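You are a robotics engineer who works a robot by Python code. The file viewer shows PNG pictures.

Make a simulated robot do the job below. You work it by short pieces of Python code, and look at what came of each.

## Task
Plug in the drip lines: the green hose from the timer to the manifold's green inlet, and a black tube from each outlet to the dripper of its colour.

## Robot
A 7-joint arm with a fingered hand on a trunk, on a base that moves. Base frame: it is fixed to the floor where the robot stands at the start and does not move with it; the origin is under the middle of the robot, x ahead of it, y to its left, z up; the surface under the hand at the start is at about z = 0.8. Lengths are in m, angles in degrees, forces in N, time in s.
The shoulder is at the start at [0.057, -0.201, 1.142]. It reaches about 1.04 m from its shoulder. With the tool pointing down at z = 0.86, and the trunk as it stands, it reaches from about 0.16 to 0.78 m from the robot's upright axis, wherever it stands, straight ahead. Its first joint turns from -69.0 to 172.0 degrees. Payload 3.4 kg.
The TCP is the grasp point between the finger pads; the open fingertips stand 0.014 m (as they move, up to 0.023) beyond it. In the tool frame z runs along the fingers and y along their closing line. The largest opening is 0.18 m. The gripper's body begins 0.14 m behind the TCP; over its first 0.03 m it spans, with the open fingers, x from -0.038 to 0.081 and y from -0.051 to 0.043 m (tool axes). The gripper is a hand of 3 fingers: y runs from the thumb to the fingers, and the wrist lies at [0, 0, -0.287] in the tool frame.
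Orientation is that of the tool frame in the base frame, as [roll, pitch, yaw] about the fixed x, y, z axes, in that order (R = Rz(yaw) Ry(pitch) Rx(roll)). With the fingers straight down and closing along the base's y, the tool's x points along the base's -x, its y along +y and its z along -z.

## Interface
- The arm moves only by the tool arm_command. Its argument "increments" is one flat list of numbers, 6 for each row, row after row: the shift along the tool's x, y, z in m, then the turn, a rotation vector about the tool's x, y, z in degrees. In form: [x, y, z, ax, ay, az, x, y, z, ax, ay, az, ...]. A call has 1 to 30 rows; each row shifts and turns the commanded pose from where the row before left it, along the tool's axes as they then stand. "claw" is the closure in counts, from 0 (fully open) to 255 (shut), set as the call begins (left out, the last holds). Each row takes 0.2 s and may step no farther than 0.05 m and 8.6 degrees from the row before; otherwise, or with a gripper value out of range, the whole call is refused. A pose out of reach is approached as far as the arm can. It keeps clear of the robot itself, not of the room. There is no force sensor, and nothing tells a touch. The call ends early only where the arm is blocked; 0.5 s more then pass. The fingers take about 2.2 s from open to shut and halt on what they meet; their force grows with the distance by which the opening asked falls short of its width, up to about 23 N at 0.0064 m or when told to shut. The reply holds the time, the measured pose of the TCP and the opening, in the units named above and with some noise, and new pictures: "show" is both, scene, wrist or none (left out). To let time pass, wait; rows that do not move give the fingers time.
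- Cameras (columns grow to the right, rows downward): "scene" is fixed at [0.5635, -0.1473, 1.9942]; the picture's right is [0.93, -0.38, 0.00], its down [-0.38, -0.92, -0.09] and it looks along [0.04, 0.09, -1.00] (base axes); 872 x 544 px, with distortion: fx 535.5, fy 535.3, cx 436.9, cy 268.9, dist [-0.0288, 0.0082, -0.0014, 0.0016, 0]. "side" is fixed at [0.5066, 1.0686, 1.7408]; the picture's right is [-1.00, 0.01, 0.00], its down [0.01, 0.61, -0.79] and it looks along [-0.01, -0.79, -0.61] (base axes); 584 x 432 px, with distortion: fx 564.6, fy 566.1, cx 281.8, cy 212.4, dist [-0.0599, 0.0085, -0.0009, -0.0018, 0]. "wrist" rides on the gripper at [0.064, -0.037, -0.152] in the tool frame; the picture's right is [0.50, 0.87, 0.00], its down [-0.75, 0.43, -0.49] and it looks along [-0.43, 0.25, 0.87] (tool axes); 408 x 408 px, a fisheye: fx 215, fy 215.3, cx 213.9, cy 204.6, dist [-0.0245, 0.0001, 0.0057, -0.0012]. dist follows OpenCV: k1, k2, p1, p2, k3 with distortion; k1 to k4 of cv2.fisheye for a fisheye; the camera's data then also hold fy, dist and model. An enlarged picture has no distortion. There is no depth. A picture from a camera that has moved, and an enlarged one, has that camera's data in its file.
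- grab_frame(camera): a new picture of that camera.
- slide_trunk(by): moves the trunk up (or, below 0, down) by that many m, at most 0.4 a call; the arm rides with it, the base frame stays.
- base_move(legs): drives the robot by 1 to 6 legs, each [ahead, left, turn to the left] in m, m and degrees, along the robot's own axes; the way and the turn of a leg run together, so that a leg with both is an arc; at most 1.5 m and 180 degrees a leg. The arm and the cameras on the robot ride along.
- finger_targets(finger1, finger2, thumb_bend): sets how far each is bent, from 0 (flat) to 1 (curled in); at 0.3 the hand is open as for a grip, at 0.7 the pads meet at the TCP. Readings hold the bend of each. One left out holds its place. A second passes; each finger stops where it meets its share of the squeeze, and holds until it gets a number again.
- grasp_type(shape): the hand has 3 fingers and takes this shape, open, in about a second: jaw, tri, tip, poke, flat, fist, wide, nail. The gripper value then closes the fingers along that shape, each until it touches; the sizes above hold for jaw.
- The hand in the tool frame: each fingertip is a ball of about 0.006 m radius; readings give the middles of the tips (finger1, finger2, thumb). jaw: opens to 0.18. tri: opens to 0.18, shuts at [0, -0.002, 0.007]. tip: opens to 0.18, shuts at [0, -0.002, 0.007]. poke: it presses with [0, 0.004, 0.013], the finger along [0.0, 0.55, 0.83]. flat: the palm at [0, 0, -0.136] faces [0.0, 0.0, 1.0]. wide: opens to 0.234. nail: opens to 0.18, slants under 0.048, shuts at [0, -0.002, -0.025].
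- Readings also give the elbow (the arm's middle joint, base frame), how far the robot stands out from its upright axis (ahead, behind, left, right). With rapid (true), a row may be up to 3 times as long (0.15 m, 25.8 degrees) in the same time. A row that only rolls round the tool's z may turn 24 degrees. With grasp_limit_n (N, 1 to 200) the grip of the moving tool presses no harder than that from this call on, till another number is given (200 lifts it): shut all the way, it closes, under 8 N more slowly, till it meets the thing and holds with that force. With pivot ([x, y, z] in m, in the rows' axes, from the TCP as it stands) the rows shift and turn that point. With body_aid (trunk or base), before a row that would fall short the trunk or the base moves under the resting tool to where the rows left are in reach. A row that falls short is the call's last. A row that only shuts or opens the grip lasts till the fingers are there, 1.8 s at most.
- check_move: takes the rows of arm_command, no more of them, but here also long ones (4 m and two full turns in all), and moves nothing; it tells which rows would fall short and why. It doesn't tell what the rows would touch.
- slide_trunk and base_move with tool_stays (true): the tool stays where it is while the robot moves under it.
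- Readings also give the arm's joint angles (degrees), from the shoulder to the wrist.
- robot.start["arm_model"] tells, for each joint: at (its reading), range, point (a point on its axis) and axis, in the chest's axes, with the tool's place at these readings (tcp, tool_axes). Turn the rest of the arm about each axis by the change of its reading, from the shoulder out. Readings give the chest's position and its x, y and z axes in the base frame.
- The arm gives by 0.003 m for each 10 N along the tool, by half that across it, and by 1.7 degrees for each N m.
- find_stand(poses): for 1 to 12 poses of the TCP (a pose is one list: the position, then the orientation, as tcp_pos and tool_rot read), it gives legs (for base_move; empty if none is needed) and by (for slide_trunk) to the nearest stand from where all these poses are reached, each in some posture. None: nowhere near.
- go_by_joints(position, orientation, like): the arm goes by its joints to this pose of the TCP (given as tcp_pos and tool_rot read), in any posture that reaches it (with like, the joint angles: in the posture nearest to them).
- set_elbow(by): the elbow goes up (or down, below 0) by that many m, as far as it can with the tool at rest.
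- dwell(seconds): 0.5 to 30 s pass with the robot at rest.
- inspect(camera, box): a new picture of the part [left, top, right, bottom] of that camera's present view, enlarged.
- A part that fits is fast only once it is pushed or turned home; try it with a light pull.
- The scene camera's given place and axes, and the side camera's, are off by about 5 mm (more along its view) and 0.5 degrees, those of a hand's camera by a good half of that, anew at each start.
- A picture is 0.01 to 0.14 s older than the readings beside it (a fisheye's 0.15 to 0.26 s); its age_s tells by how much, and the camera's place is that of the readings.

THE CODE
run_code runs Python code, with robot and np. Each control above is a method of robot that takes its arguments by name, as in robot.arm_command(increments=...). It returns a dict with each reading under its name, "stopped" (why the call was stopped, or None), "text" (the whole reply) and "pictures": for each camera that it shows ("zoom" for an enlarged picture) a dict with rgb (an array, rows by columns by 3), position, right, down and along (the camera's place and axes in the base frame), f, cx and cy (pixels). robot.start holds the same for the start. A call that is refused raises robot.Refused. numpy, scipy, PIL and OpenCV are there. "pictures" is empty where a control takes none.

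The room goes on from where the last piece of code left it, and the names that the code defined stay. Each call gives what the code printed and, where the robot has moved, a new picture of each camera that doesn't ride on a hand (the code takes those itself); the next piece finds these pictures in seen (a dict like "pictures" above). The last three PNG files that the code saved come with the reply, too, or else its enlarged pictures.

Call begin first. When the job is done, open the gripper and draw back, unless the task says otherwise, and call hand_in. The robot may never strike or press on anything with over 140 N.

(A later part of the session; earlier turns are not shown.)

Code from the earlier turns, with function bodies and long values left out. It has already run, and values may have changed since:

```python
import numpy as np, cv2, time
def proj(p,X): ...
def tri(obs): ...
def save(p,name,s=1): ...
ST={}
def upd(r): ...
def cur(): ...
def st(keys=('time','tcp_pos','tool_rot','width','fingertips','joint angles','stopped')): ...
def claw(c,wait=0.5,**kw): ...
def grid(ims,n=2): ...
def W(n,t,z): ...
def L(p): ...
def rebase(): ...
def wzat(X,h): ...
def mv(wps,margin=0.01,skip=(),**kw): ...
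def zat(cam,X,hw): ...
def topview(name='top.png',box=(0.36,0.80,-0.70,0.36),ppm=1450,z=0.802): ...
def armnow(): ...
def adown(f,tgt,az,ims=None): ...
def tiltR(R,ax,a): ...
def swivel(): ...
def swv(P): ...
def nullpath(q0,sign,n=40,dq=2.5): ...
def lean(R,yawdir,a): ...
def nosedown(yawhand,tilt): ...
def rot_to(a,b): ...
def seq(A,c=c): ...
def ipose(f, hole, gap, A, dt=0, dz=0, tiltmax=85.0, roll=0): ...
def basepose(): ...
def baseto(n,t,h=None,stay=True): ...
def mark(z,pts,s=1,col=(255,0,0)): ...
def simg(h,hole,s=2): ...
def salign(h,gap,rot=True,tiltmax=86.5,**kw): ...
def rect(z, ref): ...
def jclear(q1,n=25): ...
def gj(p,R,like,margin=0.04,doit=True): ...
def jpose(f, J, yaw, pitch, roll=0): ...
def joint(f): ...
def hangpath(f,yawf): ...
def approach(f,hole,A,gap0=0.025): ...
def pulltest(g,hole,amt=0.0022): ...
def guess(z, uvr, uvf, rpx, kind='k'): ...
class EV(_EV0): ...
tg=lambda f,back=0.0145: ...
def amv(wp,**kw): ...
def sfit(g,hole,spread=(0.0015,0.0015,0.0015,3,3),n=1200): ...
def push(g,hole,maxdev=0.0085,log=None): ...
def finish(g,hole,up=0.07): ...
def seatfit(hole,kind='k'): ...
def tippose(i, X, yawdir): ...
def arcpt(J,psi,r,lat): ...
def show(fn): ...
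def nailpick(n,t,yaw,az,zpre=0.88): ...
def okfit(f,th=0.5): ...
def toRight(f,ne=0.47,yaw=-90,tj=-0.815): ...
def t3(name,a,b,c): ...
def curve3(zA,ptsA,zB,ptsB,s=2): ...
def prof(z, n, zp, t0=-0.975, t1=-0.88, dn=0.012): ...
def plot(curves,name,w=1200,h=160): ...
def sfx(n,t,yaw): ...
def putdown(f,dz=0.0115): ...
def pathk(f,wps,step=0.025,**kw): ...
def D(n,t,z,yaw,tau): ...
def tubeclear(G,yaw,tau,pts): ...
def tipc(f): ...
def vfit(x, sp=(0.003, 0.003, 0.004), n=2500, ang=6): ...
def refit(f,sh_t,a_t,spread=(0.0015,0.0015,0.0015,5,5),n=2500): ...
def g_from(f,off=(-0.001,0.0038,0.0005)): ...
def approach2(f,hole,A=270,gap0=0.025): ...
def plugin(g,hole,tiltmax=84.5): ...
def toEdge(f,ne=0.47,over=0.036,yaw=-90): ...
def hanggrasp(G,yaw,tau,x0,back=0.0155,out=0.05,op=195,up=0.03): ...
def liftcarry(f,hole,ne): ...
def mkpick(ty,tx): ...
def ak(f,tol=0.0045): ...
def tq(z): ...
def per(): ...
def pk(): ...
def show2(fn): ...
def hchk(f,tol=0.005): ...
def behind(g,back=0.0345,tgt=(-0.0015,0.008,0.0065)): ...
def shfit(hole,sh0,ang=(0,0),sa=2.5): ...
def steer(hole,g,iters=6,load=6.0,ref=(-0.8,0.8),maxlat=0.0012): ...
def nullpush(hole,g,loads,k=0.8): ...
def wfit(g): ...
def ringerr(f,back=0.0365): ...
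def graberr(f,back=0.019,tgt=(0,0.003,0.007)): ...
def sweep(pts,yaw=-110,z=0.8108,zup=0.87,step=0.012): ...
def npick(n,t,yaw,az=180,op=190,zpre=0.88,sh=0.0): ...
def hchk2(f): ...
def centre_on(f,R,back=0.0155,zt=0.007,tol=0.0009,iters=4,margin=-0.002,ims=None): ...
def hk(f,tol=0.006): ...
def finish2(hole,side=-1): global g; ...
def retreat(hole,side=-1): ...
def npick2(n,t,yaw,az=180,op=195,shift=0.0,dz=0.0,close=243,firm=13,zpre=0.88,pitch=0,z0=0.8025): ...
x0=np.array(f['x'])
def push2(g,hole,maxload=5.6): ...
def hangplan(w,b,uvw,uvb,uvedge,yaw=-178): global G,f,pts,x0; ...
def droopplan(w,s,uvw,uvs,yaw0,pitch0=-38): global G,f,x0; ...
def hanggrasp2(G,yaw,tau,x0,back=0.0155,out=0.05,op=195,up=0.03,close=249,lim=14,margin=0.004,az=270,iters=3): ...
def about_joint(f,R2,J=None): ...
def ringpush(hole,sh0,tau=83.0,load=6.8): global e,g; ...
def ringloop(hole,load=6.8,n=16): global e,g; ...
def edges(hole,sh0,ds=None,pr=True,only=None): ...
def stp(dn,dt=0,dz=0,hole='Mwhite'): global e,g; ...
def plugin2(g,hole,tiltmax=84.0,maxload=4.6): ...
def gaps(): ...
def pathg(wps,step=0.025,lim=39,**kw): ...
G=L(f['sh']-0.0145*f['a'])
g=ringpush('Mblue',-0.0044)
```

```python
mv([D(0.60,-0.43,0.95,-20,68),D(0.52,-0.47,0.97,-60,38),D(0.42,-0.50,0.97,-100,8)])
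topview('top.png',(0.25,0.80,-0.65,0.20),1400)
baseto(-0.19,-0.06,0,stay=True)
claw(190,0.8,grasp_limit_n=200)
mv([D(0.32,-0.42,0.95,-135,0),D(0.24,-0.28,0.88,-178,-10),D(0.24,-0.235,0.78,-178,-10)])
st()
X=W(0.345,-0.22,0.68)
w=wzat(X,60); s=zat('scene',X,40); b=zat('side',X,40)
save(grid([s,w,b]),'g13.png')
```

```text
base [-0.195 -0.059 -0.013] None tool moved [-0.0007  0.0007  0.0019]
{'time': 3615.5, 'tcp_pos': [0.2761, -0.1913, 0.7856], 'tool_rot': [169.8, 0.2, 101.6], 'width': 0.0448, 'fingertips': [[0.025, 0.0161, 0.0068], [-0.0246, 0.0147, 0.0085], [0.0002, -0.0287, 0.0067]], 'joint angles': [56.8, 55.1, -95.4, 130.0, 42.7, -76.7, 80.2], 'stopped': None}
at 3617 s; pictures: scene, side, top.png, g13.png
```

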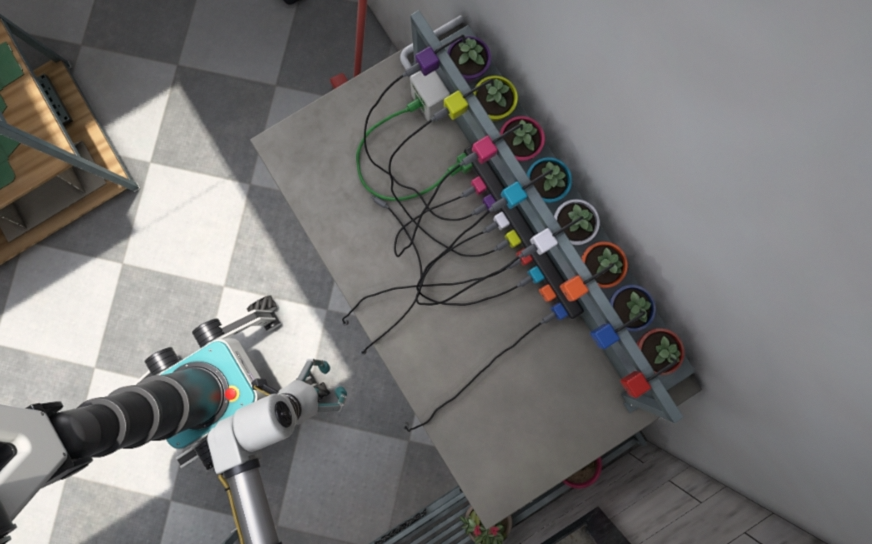

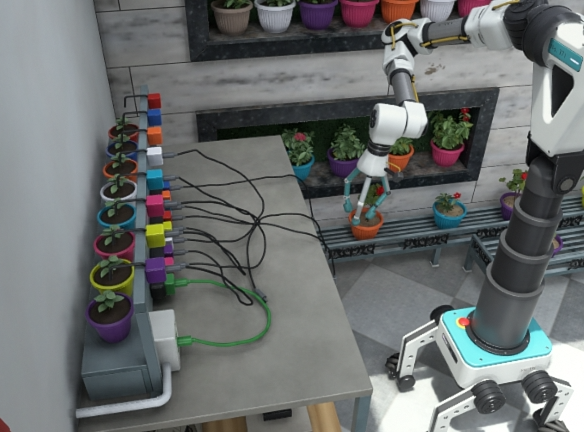

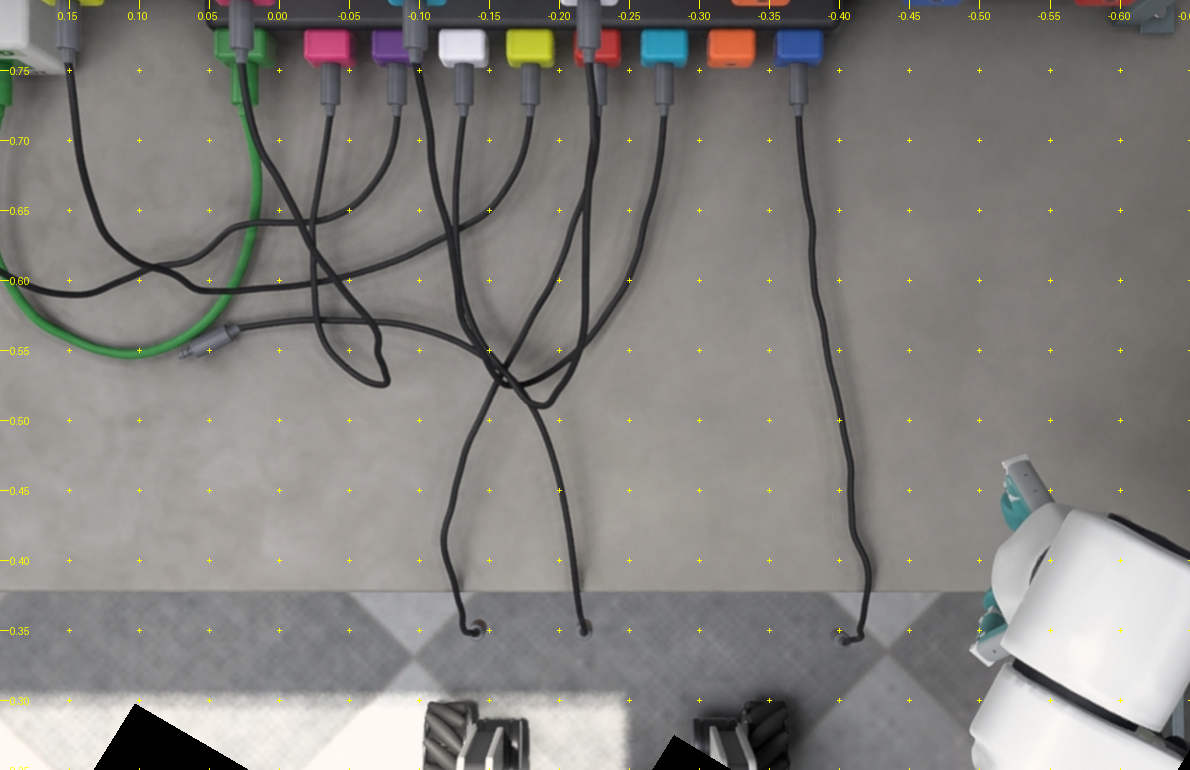

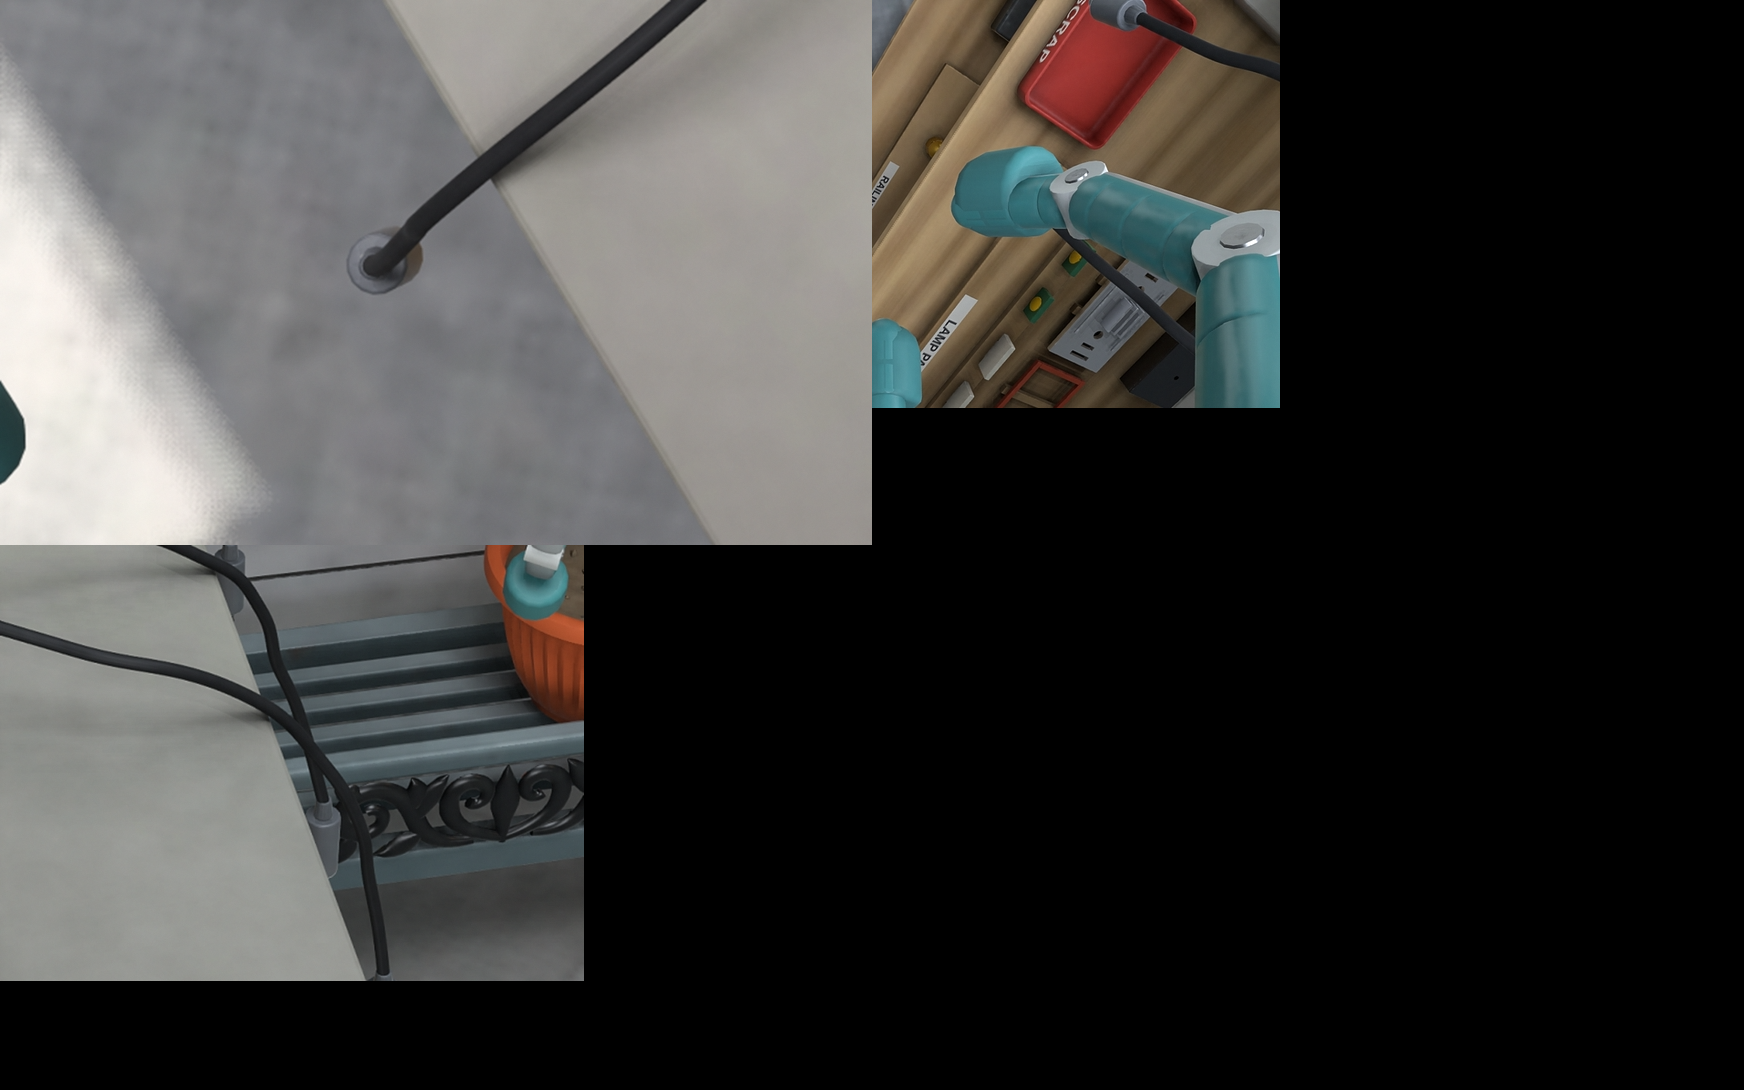

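```python
Jr,e_=tri([(b,(323,272)),(s,(376,262))]); Jr=L(Jr); print(Jr,e_)
amv(D(0.275,Jr[1],0.725,-178,-13),margin=0.004); upd(robot.dwell(seconds=0.6))
X=W(Jr[0],Jr[1],Jr[2]-0.012)
w=wzat(X,50); s=zat('scene',X,40)
save(grid([s,w]),'g14.png')
```

```text
[ 0.328  -0.2145  0.6643] [0.0002 0.0002]
at 3622 s; pictures: scene, side, g14.png
```

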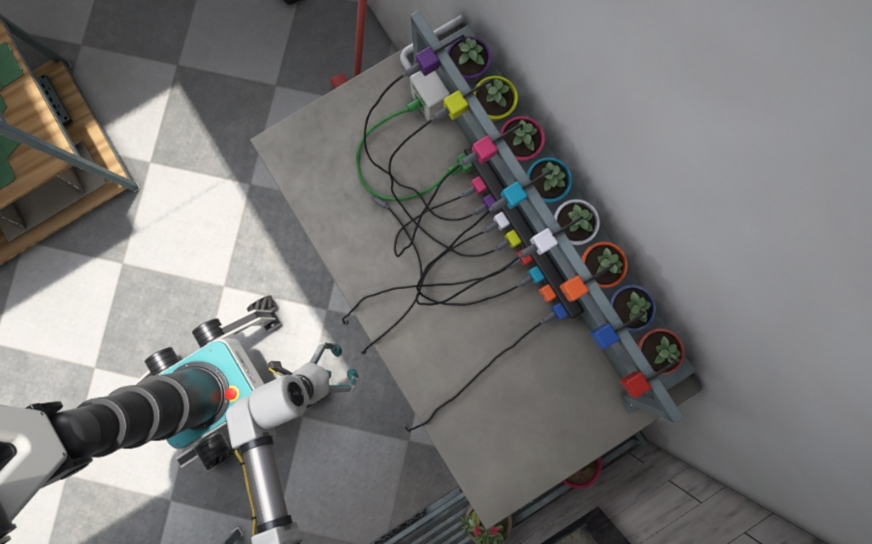

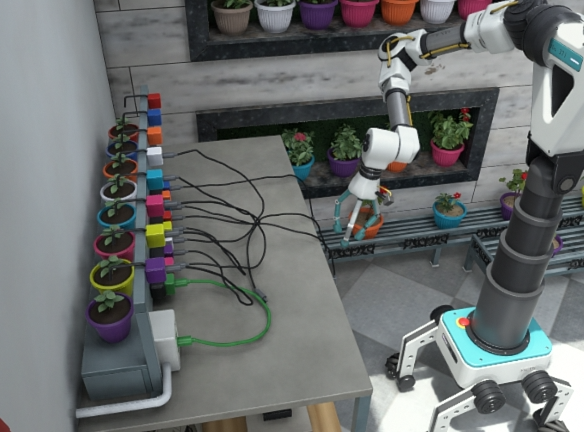

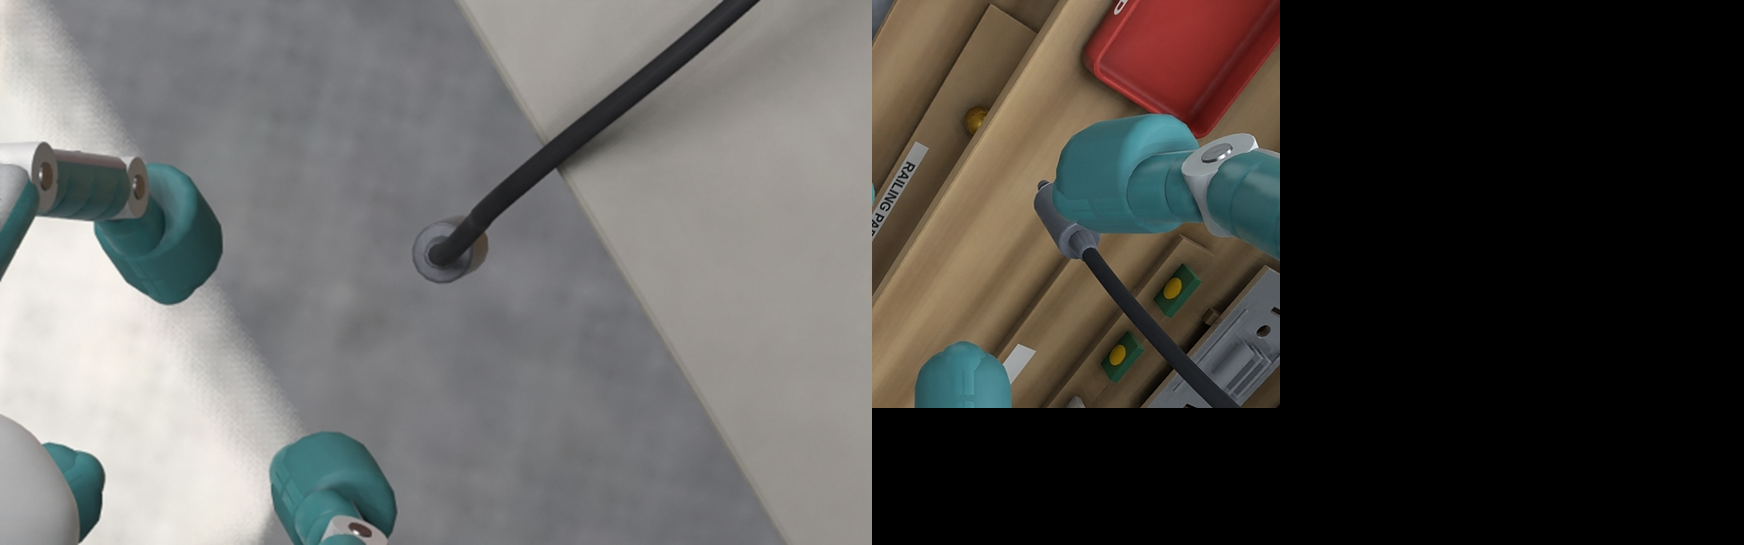

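```python
Jr2,e_=tri([(w,(206,240)),(s,(442,252))]); print(L(Jr2),e_)
amv(D(0.278,Jr[1]+0.002,0.69,-178,-13),margin=0.004); upd(robot.dwell(seconds=0.6))
w=wzat(X,50)
uv=proj(w,Jr2); print(uv)
hangplan(w,s,tuple(np.ravel(uv)),(442,252),(550,153))
```

```text
[ 0.3283 -0.2145  0.6671] [0.0002 0.0002]
[209.1919 241.346 ]
[ 0.3283 -0.2146  0.6671] [0.0001 0.0001]
edge [ 0.3772 -0.2117  0.799 ]
 tool: sh [-3.7 41.3 65.6] a [-0.    -0.227  0.974] | x [   0.3298   -0.2149    0.6401 -170.5444  -89.8538] [(0.72, 0.81, 1.0)] [-1.9 -0.6 -1.6]
0 -0.0008 (0.0053, 'table')
-4 0.0052 (0.0154, 'table')
-8 0.0113 (0.0255, 'table')
-12 0.0172 (0.0355, 'table')
-16 0.0227 (0.0394, 'table')
at 3627 s; pictures: scene, side, a.png
```

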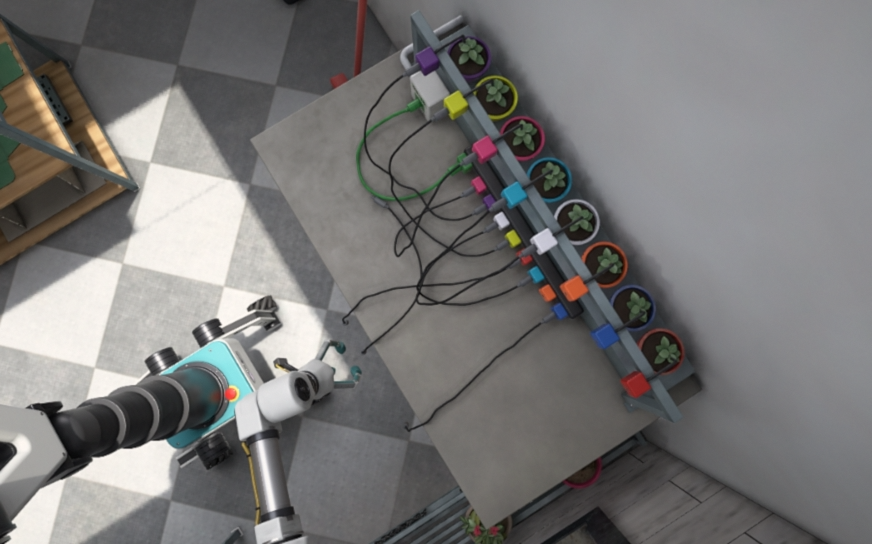

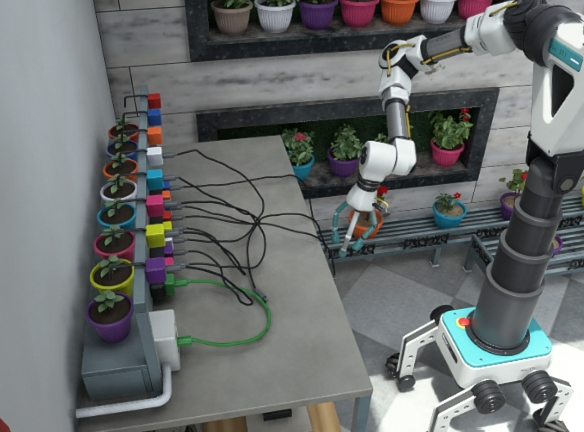

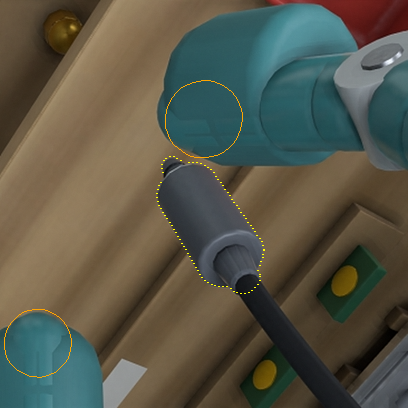

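```python
f=hanggrasp2(G,-178,-12,x0,back=0.0165,lim=13); print(gaps())
```

```text
tool: sh [-1.6 41.7 67. ] a [ 0.016 -0.249  0.968] | x [  0.3305  -0.2156   0.636  161.0306 -87.5692] [(0.63, 0.88, 0.79)] [-1.4 -0.1 -0.4]
 tool: sh [-0.7 -4.4 42.4] a [ 0.023 -0.244  0.97 ] | x [  0.3313  -0.2144   0.6377 148.9288 -87.5135] [(0.68, 0.82, 1.0)] [-0.4  0.4  0. ]
 tool: sh [ 0.7 -4.9 19.5] a [-0.003 -0.209  0.978] | x [  0.3304  -0.2137   0.6393 -76.3374 -89.7997] [(0.69, 0.75, 1.0)] [ 0.6 -0.   0.3]
 tool: sh [-0.1 -3.3 20.2] a [-0.005 -0.205  0.979] | x [  0.3297  -0.2143   0.6405 -35.8999 -89.5457] [(0.7, 0.8, 1.0)] [0.7 0.7 0.5]
 tool: sh [ 0.1 -2.6 21.5] a [-0.003 -0.204  0.979] | x [  0.3295  -0.2136   0.6403 -20.0539 -89.5913] [(0.69, 0.77, 1.0)] [ 0.1 -0.5  0.5]
  centre [0.1 0.8 5.3]
[[0.0102, 0.0063, 0.0068], [-0.0094, 0.0049, 0.0067], [-0.0004, -0.012, 0.007]] 0.0134
[[0.0087, 0.006, 0.0055], [-0.0084, 0.005, 0.0056], [-0.0007, -0.0107, 0.0058]] 0.0148
 tool: sh [-0.3 -1.7 21.9] a [ 0.023 -0.155  0.988] | x [  0.3305  -0.214    0.6403  24.5104 -86.5027] [(0.48, 0.57, 0.49)] [ 0.1 -0.5  0.5]
[17.1 19.2 17.5]
at 3657 s; pictures: scene, side, hg.png
```

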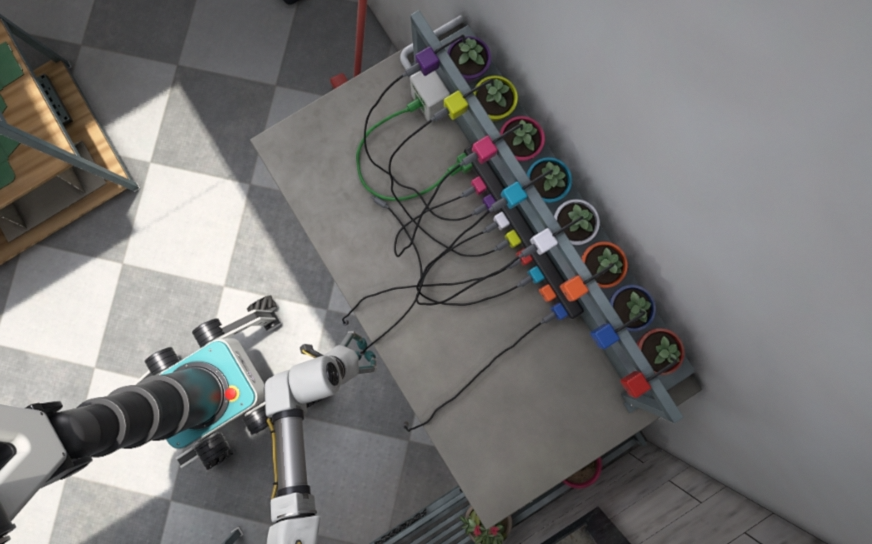

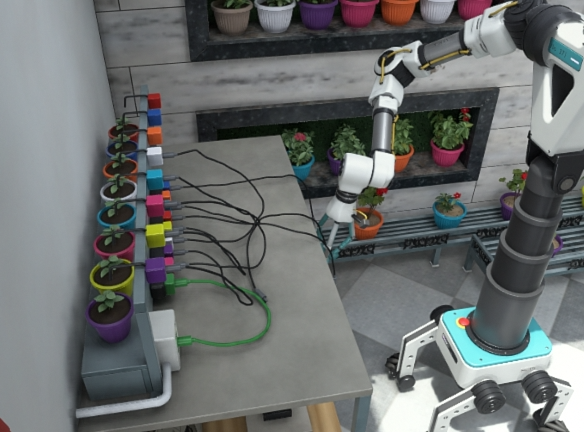

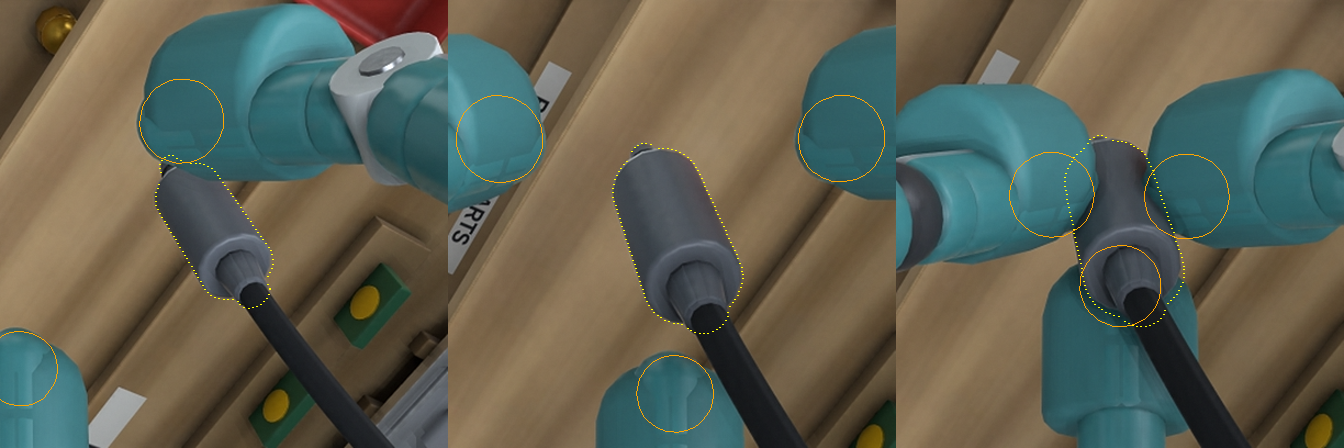

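```python
pathk(f,[D(0.31,-0.215,0.72,-178,-12),D(0.295,-0.225,0.80,-178,-10),D(0.31,-0.25,0.88,-170,0)],margin=0.004)
pathk(f,[D(0.35,-0.32,0.93,-135,25),D(0.38,-0.42,0.95,-105,45)]); print(ST['joint angles'])
baseto(-0.19,-0.27,0,stay=True); print(gaps(),ST['joint angles'])
pathk(f,[D(0.40,-0.52,0.95,-92,55)],step=0.02); print(ST['joint angles'])
```

```text
gaps [17.6 18.1 17.5] sh [-0.2 -1.7 21.7] a [ 0.04 -0.16  0.99] (0.44, 0.62, 0.48) [ 0.6 -1.  -0.5]
   gaps [17.6 18.1 17.5] sh [-0.1 -2.2 22.2] a [ 0.01 -0.12  0.99] (0.49, 0.53, 0.49) [ 0.6  1.2 -1.5]
   gaps [17.6 18.1 17.5] sh [-0.  -2.  21.8] a [ 0.01 -0.12  0.99] (0.49, 0.56, 0.48) [-0.1  1.7 -0.1]
   gaps [17.6 18.1 17.5] sh [-0.3 -1.9 21.6] a [-0.01 -0.11  0.99] (0.45, 0.61, 0.48) [1.9 0.4 1.9]
   gaps [17.6 18.1 17.5] sh [ 0.3 -1.8 20.9] a [ 0.   -0.11  0.99] (0.46, 0.61, 0.47) [-1.   0.3  0.2]
[96.7, 31.2, -121.3, 91.4, 82.1, -105.2, -15.8]
 base [-0.19  -0.266  0.187] None tool moved [ 0.0013  0.0019 -0.0007]
[17.6 19.1 17.5] [92.8, 8.1, -113.8, 79.5, 92.4, -112.1, -5.0]
   gaps [17.3 18.6 17.5] sh [ 0.3 -2.2 20.4] a [-0.01 -0.1   0.99] (0.46, 0.61, 0.47) [ 0.4 -1.  -0.1]
[99.7, 12.1, -130.6, 89.9, 86.4, -105.2, -13.6]
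at 3683 s; pictures: scene, side, k.png
```

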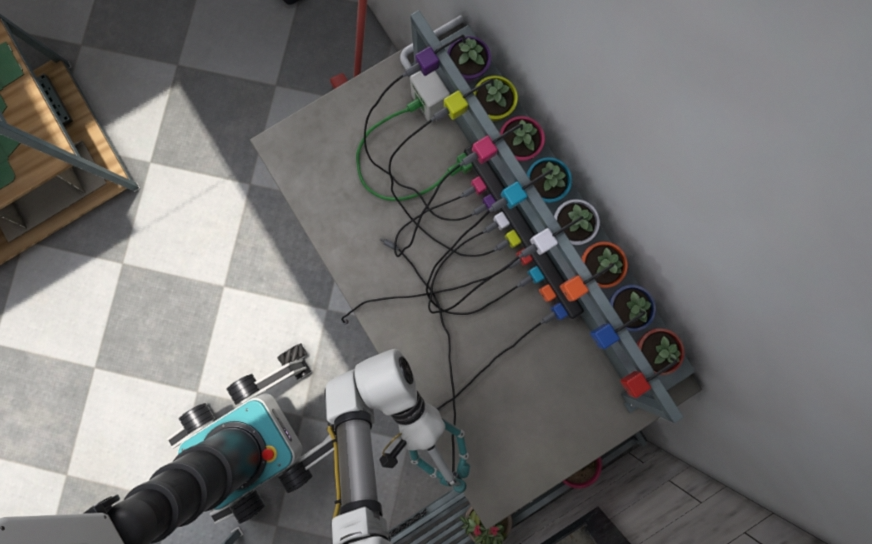

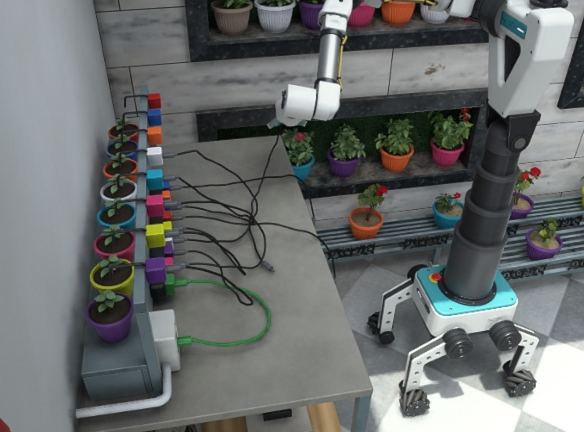

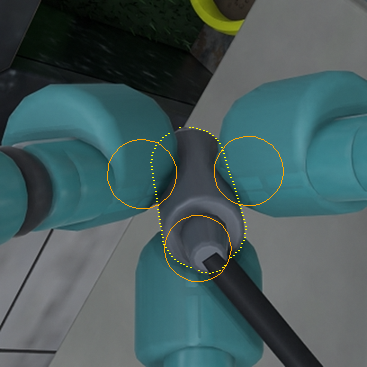

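```python
pathk(f,[D(0.41,-0.58,0.95,-90,56),D(0.42,-0.64,0.95,-88,56)],step=0.012); print(ST['joint angles'])
X=W(0.54,-0.20,0.84); s=zat('scene',X,50); b=zat('side',X,50); save(grid([s,b]),'g15.png')
```

```text
gaps [17.3 18.6 17.5] sh [ 0.6 -1.7 20.6] a [ 0.01 -0.08  1.  ] (0.48, 0.59, 0.52) [-1.   0.7 -1.6]
   gaps [17.3 18.6 17.5] sh [ 0.4 -1.7 20.9] a [ 0.   -0.08  1.  ] (0.48, 0.58, 0.47) [-0.2  0.2  0.6]
[100.9, 23.7, -137.0, 93.9, 74.8, -98.7, -21.2]
at 3691 s; pictures: scene, side, k.png, g15.png
```

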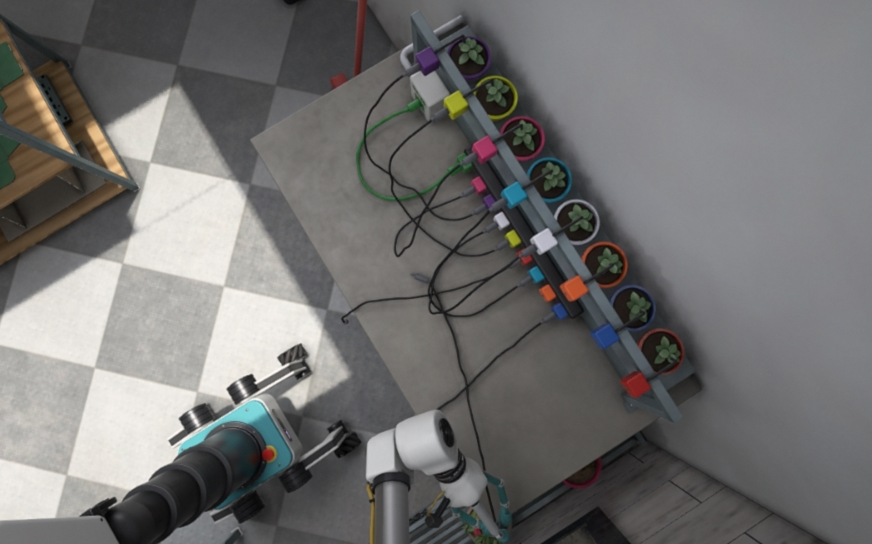

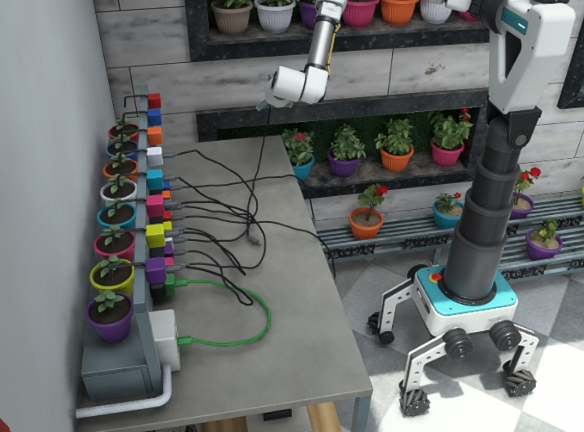

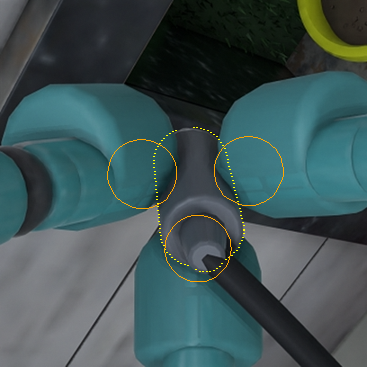

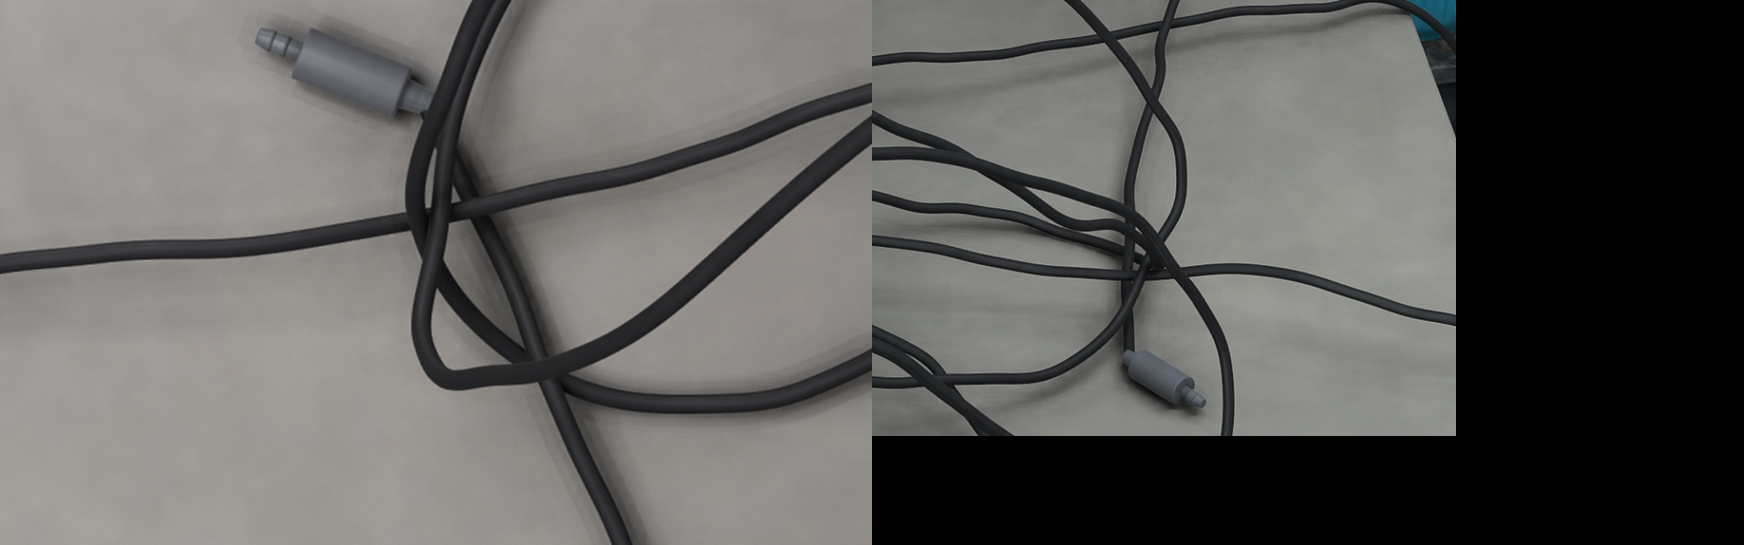

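```python
pathk(f,[D(0.425,-0.69,0.96,-86,56),D(0.43,-0.735,0.99,-84,56)],step=0.012); print(ST['joint angles'],armnow())
X=W(0.54,-0.23,0.84); s0=zat('scene',X,50)
pathk(f,[D(0.43,-0.765,1.04,-80,58)],step=0.012); print(ST['joint angles'],armnow())
s=zat('scene',X,50); save(grid([s0,s]),'g16.png')
```

```text
gaps [17.3 18.6 17.5] sh [ 0.7 -1.6 20.3] a [ 0.01 -0.07  1.  ] (0.48, 0.6, 0.49) [-0.2 -1.1 -0.5]
   gaps [17.3 18.6 17.5] sh [ 0.6 -1.8 20.1] a [ 0.   -0.07  1.  ] (0.5, 0.57, 0.49) [-0.5  0.7  0.8]
[103.1, 38.9, -132.9, 98.8, 61.3, -100.7, -32.8] ((0.218, 'rwall', 'fore'), array([-0.162, -0.473,  1.287]), array([ 0.151, -0.695,  1.331]), [103.1, 38.9, -132.9, 98.8, 61.3, -100.7, -32.8])
   gaps [17.3 18.6 17.5] sh [ 0.3 -2.  20.3] a [-0.   -0.08  1.  ] (0.51, 0.59, 0.5) [-0.6 -1.8  0.8]
[109.5, 45.0, -134.1, 104.6, 56.4, -101.6, -39.0] ((0.184, 'rwall', 'upper'), array([-0.162, -0.474,  1.281]), array([ 0.12 , -0.729,  1.35 ]), [109.5, 45.0, -134.1, 104.6, 56.4, -101.6, -39.0])
at 3697 s; pictures: scene, side, k.png, g16.png
```

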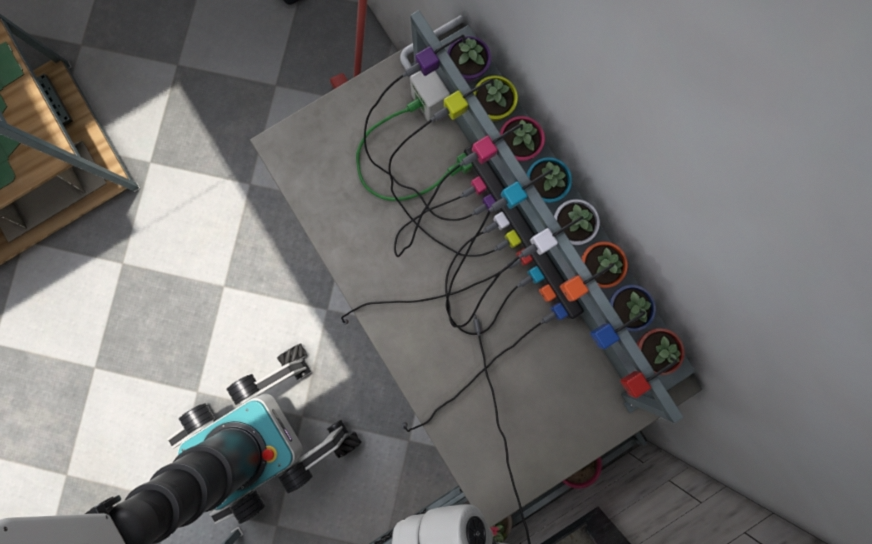

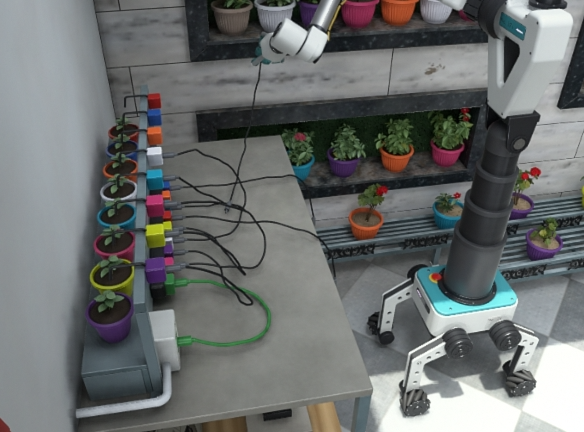

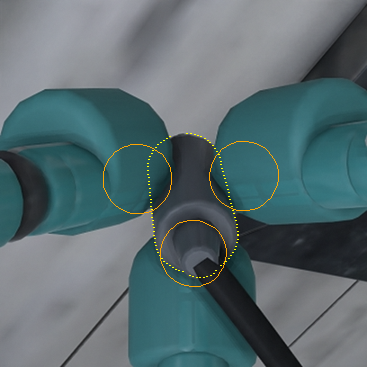

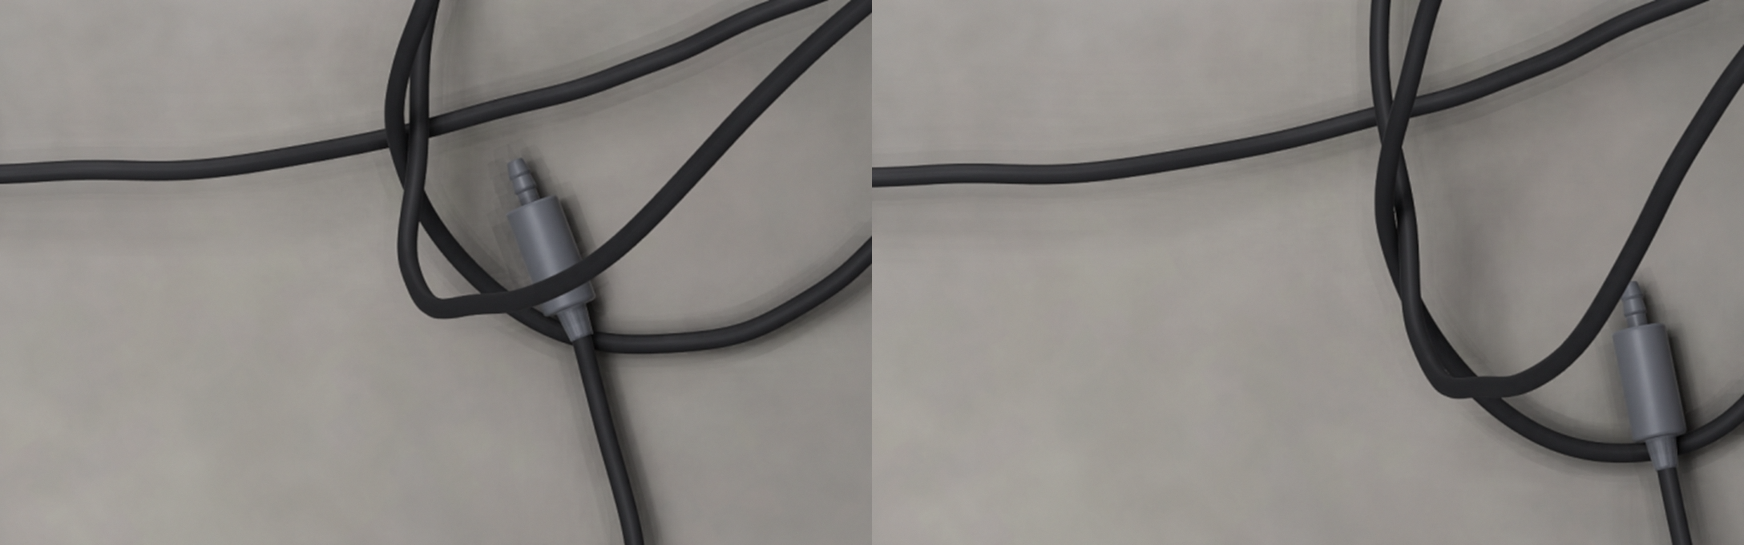

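```python
pathk(f,[D(0.44,-0.70,1.11,-70,62),D(0.445,-0.63,1.19,-58,68)],step=0.015); print(ST['joint angles'])
X=W(0.56,-0.28,0.84); s0=zat('scene',X,50)
pathk(f,[D(0.44,-0.55,1.24,-48,72)],step=0.015); print(ST['joint angles'])
s=zat('scene',X,50); b=zat('side',X,50); save(grid([s0,s,b]),'g17.png')
```

```text
gaps [17.3 18.6 17.5] sh [ 0.2 -2.  20.5] a [-0.01 -0.08  1.  ] (0.5, 0.59, 0.5) [1.4 0.5 0.4]
   gaps [17.3 18.6 17.5] sh [ 0.5 -1.7 19.6] a [ 0.05 -0.09  0.99] (0.46, 0.61, 0.48) [-1.2 -0.7 -0.1]
[121.3, 39.1, -131.8, 122.2, 51.1, -109.7, -45.0]
   gaps [17.3 18.6 17.5] sh [ 0.4 -1.8 20. ] a [-0.   -0.06  1.  ] (0.51, 0.58, 0.47) [-1.4  0.4  1.2]
[124.7, 34.0, -128.2, 128.1, 50.7, -111.8, -46.5]
at 3703 s; pictures: scene, side, k.png, g17.png
```

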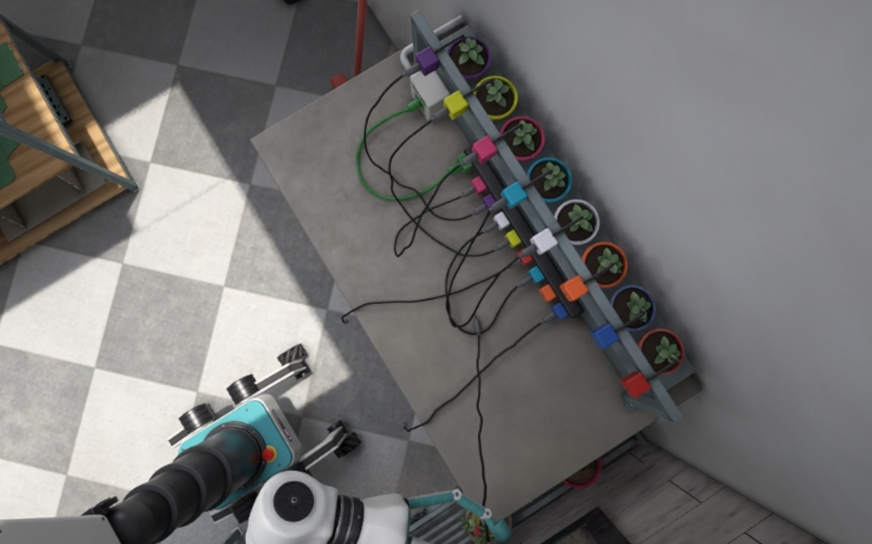

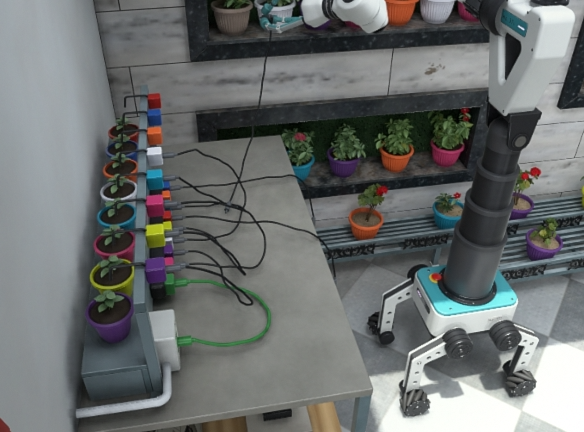

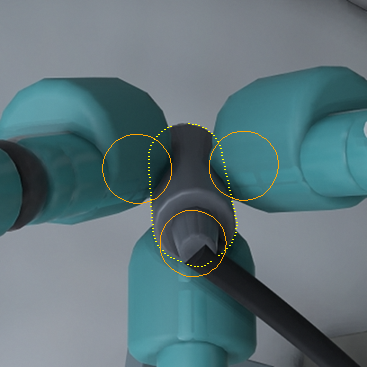

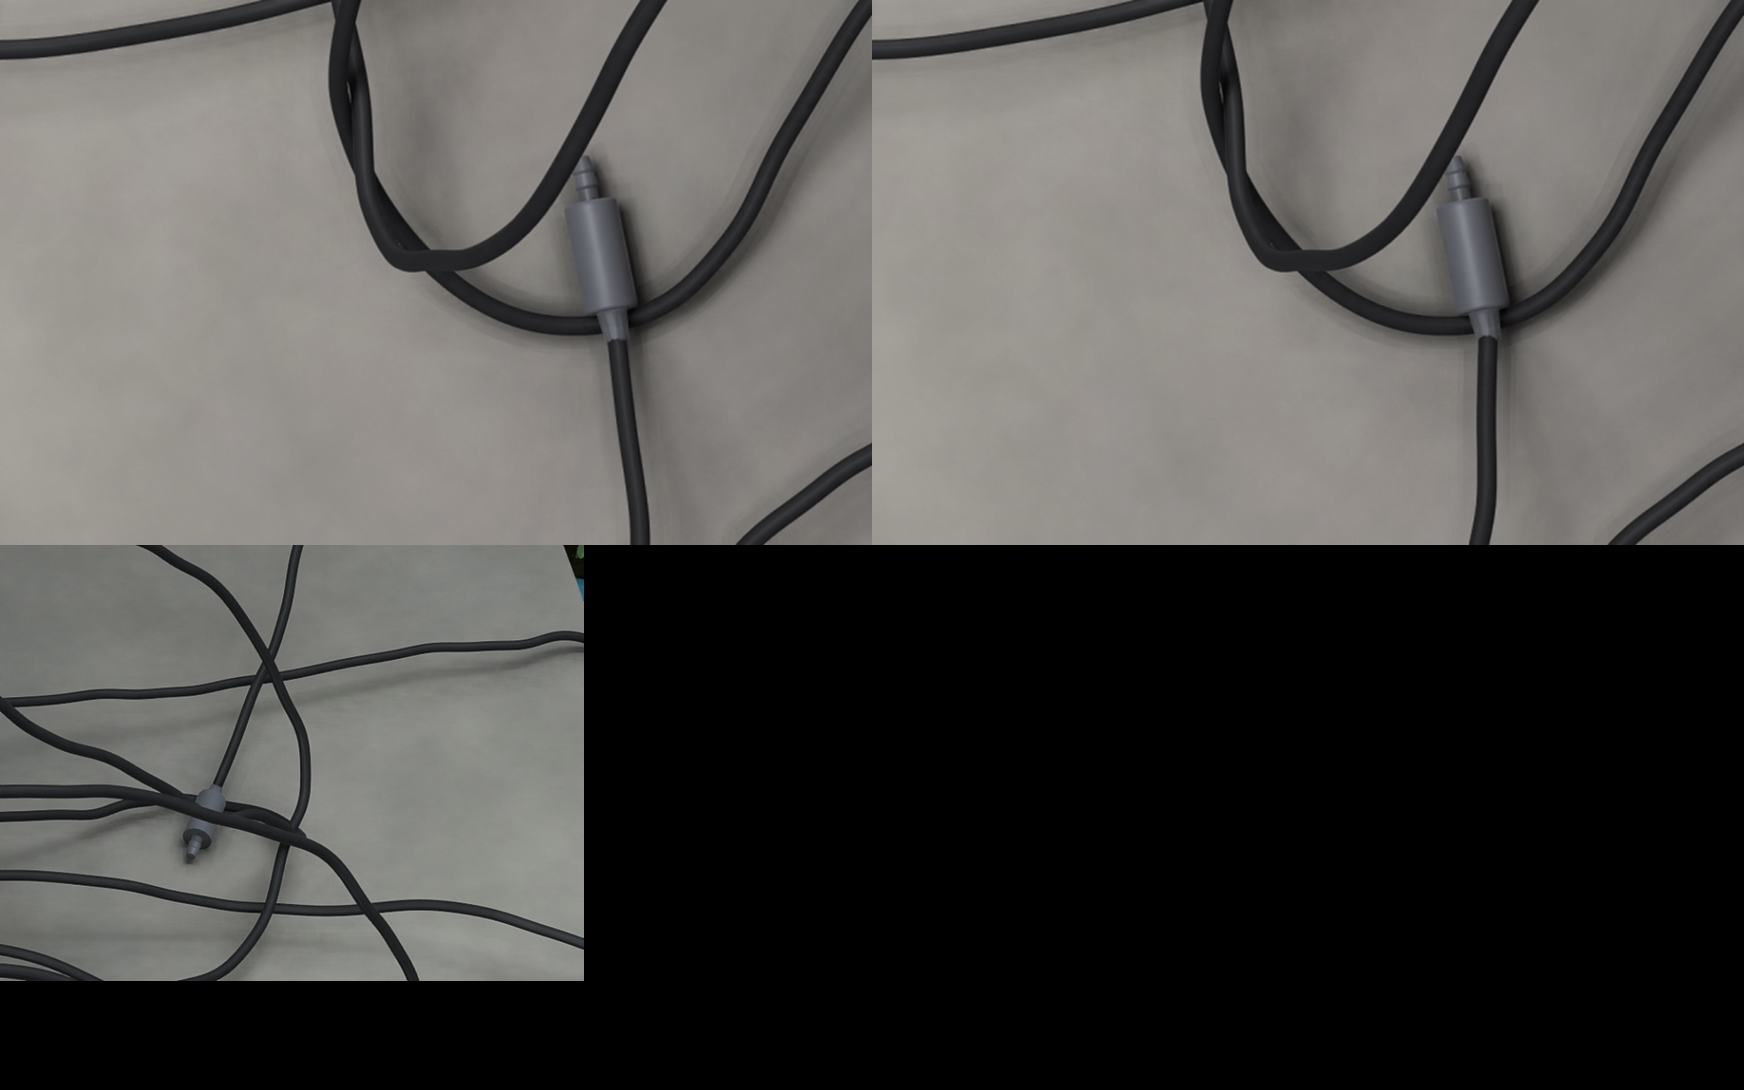

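```python
pathk(f,[D(0.47,-0.43,1.255,-28,76)],step=0.015); print(ST['joint angles'])
upd(robot.slide_trunk(by=0.07)); rebase(); print(L(cur()[0]),gaps())
s0=zat('scene',X,60)
upd(robot.slide_trunk(by=0.06)); rebase(); upd(robot.dwell(seconds=2)); print(L(cur()[0]),gaps())
s=zat('scene',X,60); b=zat('side',W(0.5,-0.35,0.88),70); save(grid([s0,s,b]),'g18.png')
```

```text
gaps [17.3 18.6 17.5] sh [ 0.7 -1.7 19.3] a [-0.   -0.05  1.  ] (0.5, 0.6, 0.5) [ 0.1  0.2 -0.2]
[124.7, 27.8, -128.0, 129.7, 39.0, -103.1, -50.2]
[ 0.4645 -0.4267  1.3251] [17.3 18.6 17.5]
[ 0.4639 -0.4261  1.3862] [17.3 18.6 17.5]
at 3712 s; pictures: scene, side, k.png, g18.png
```

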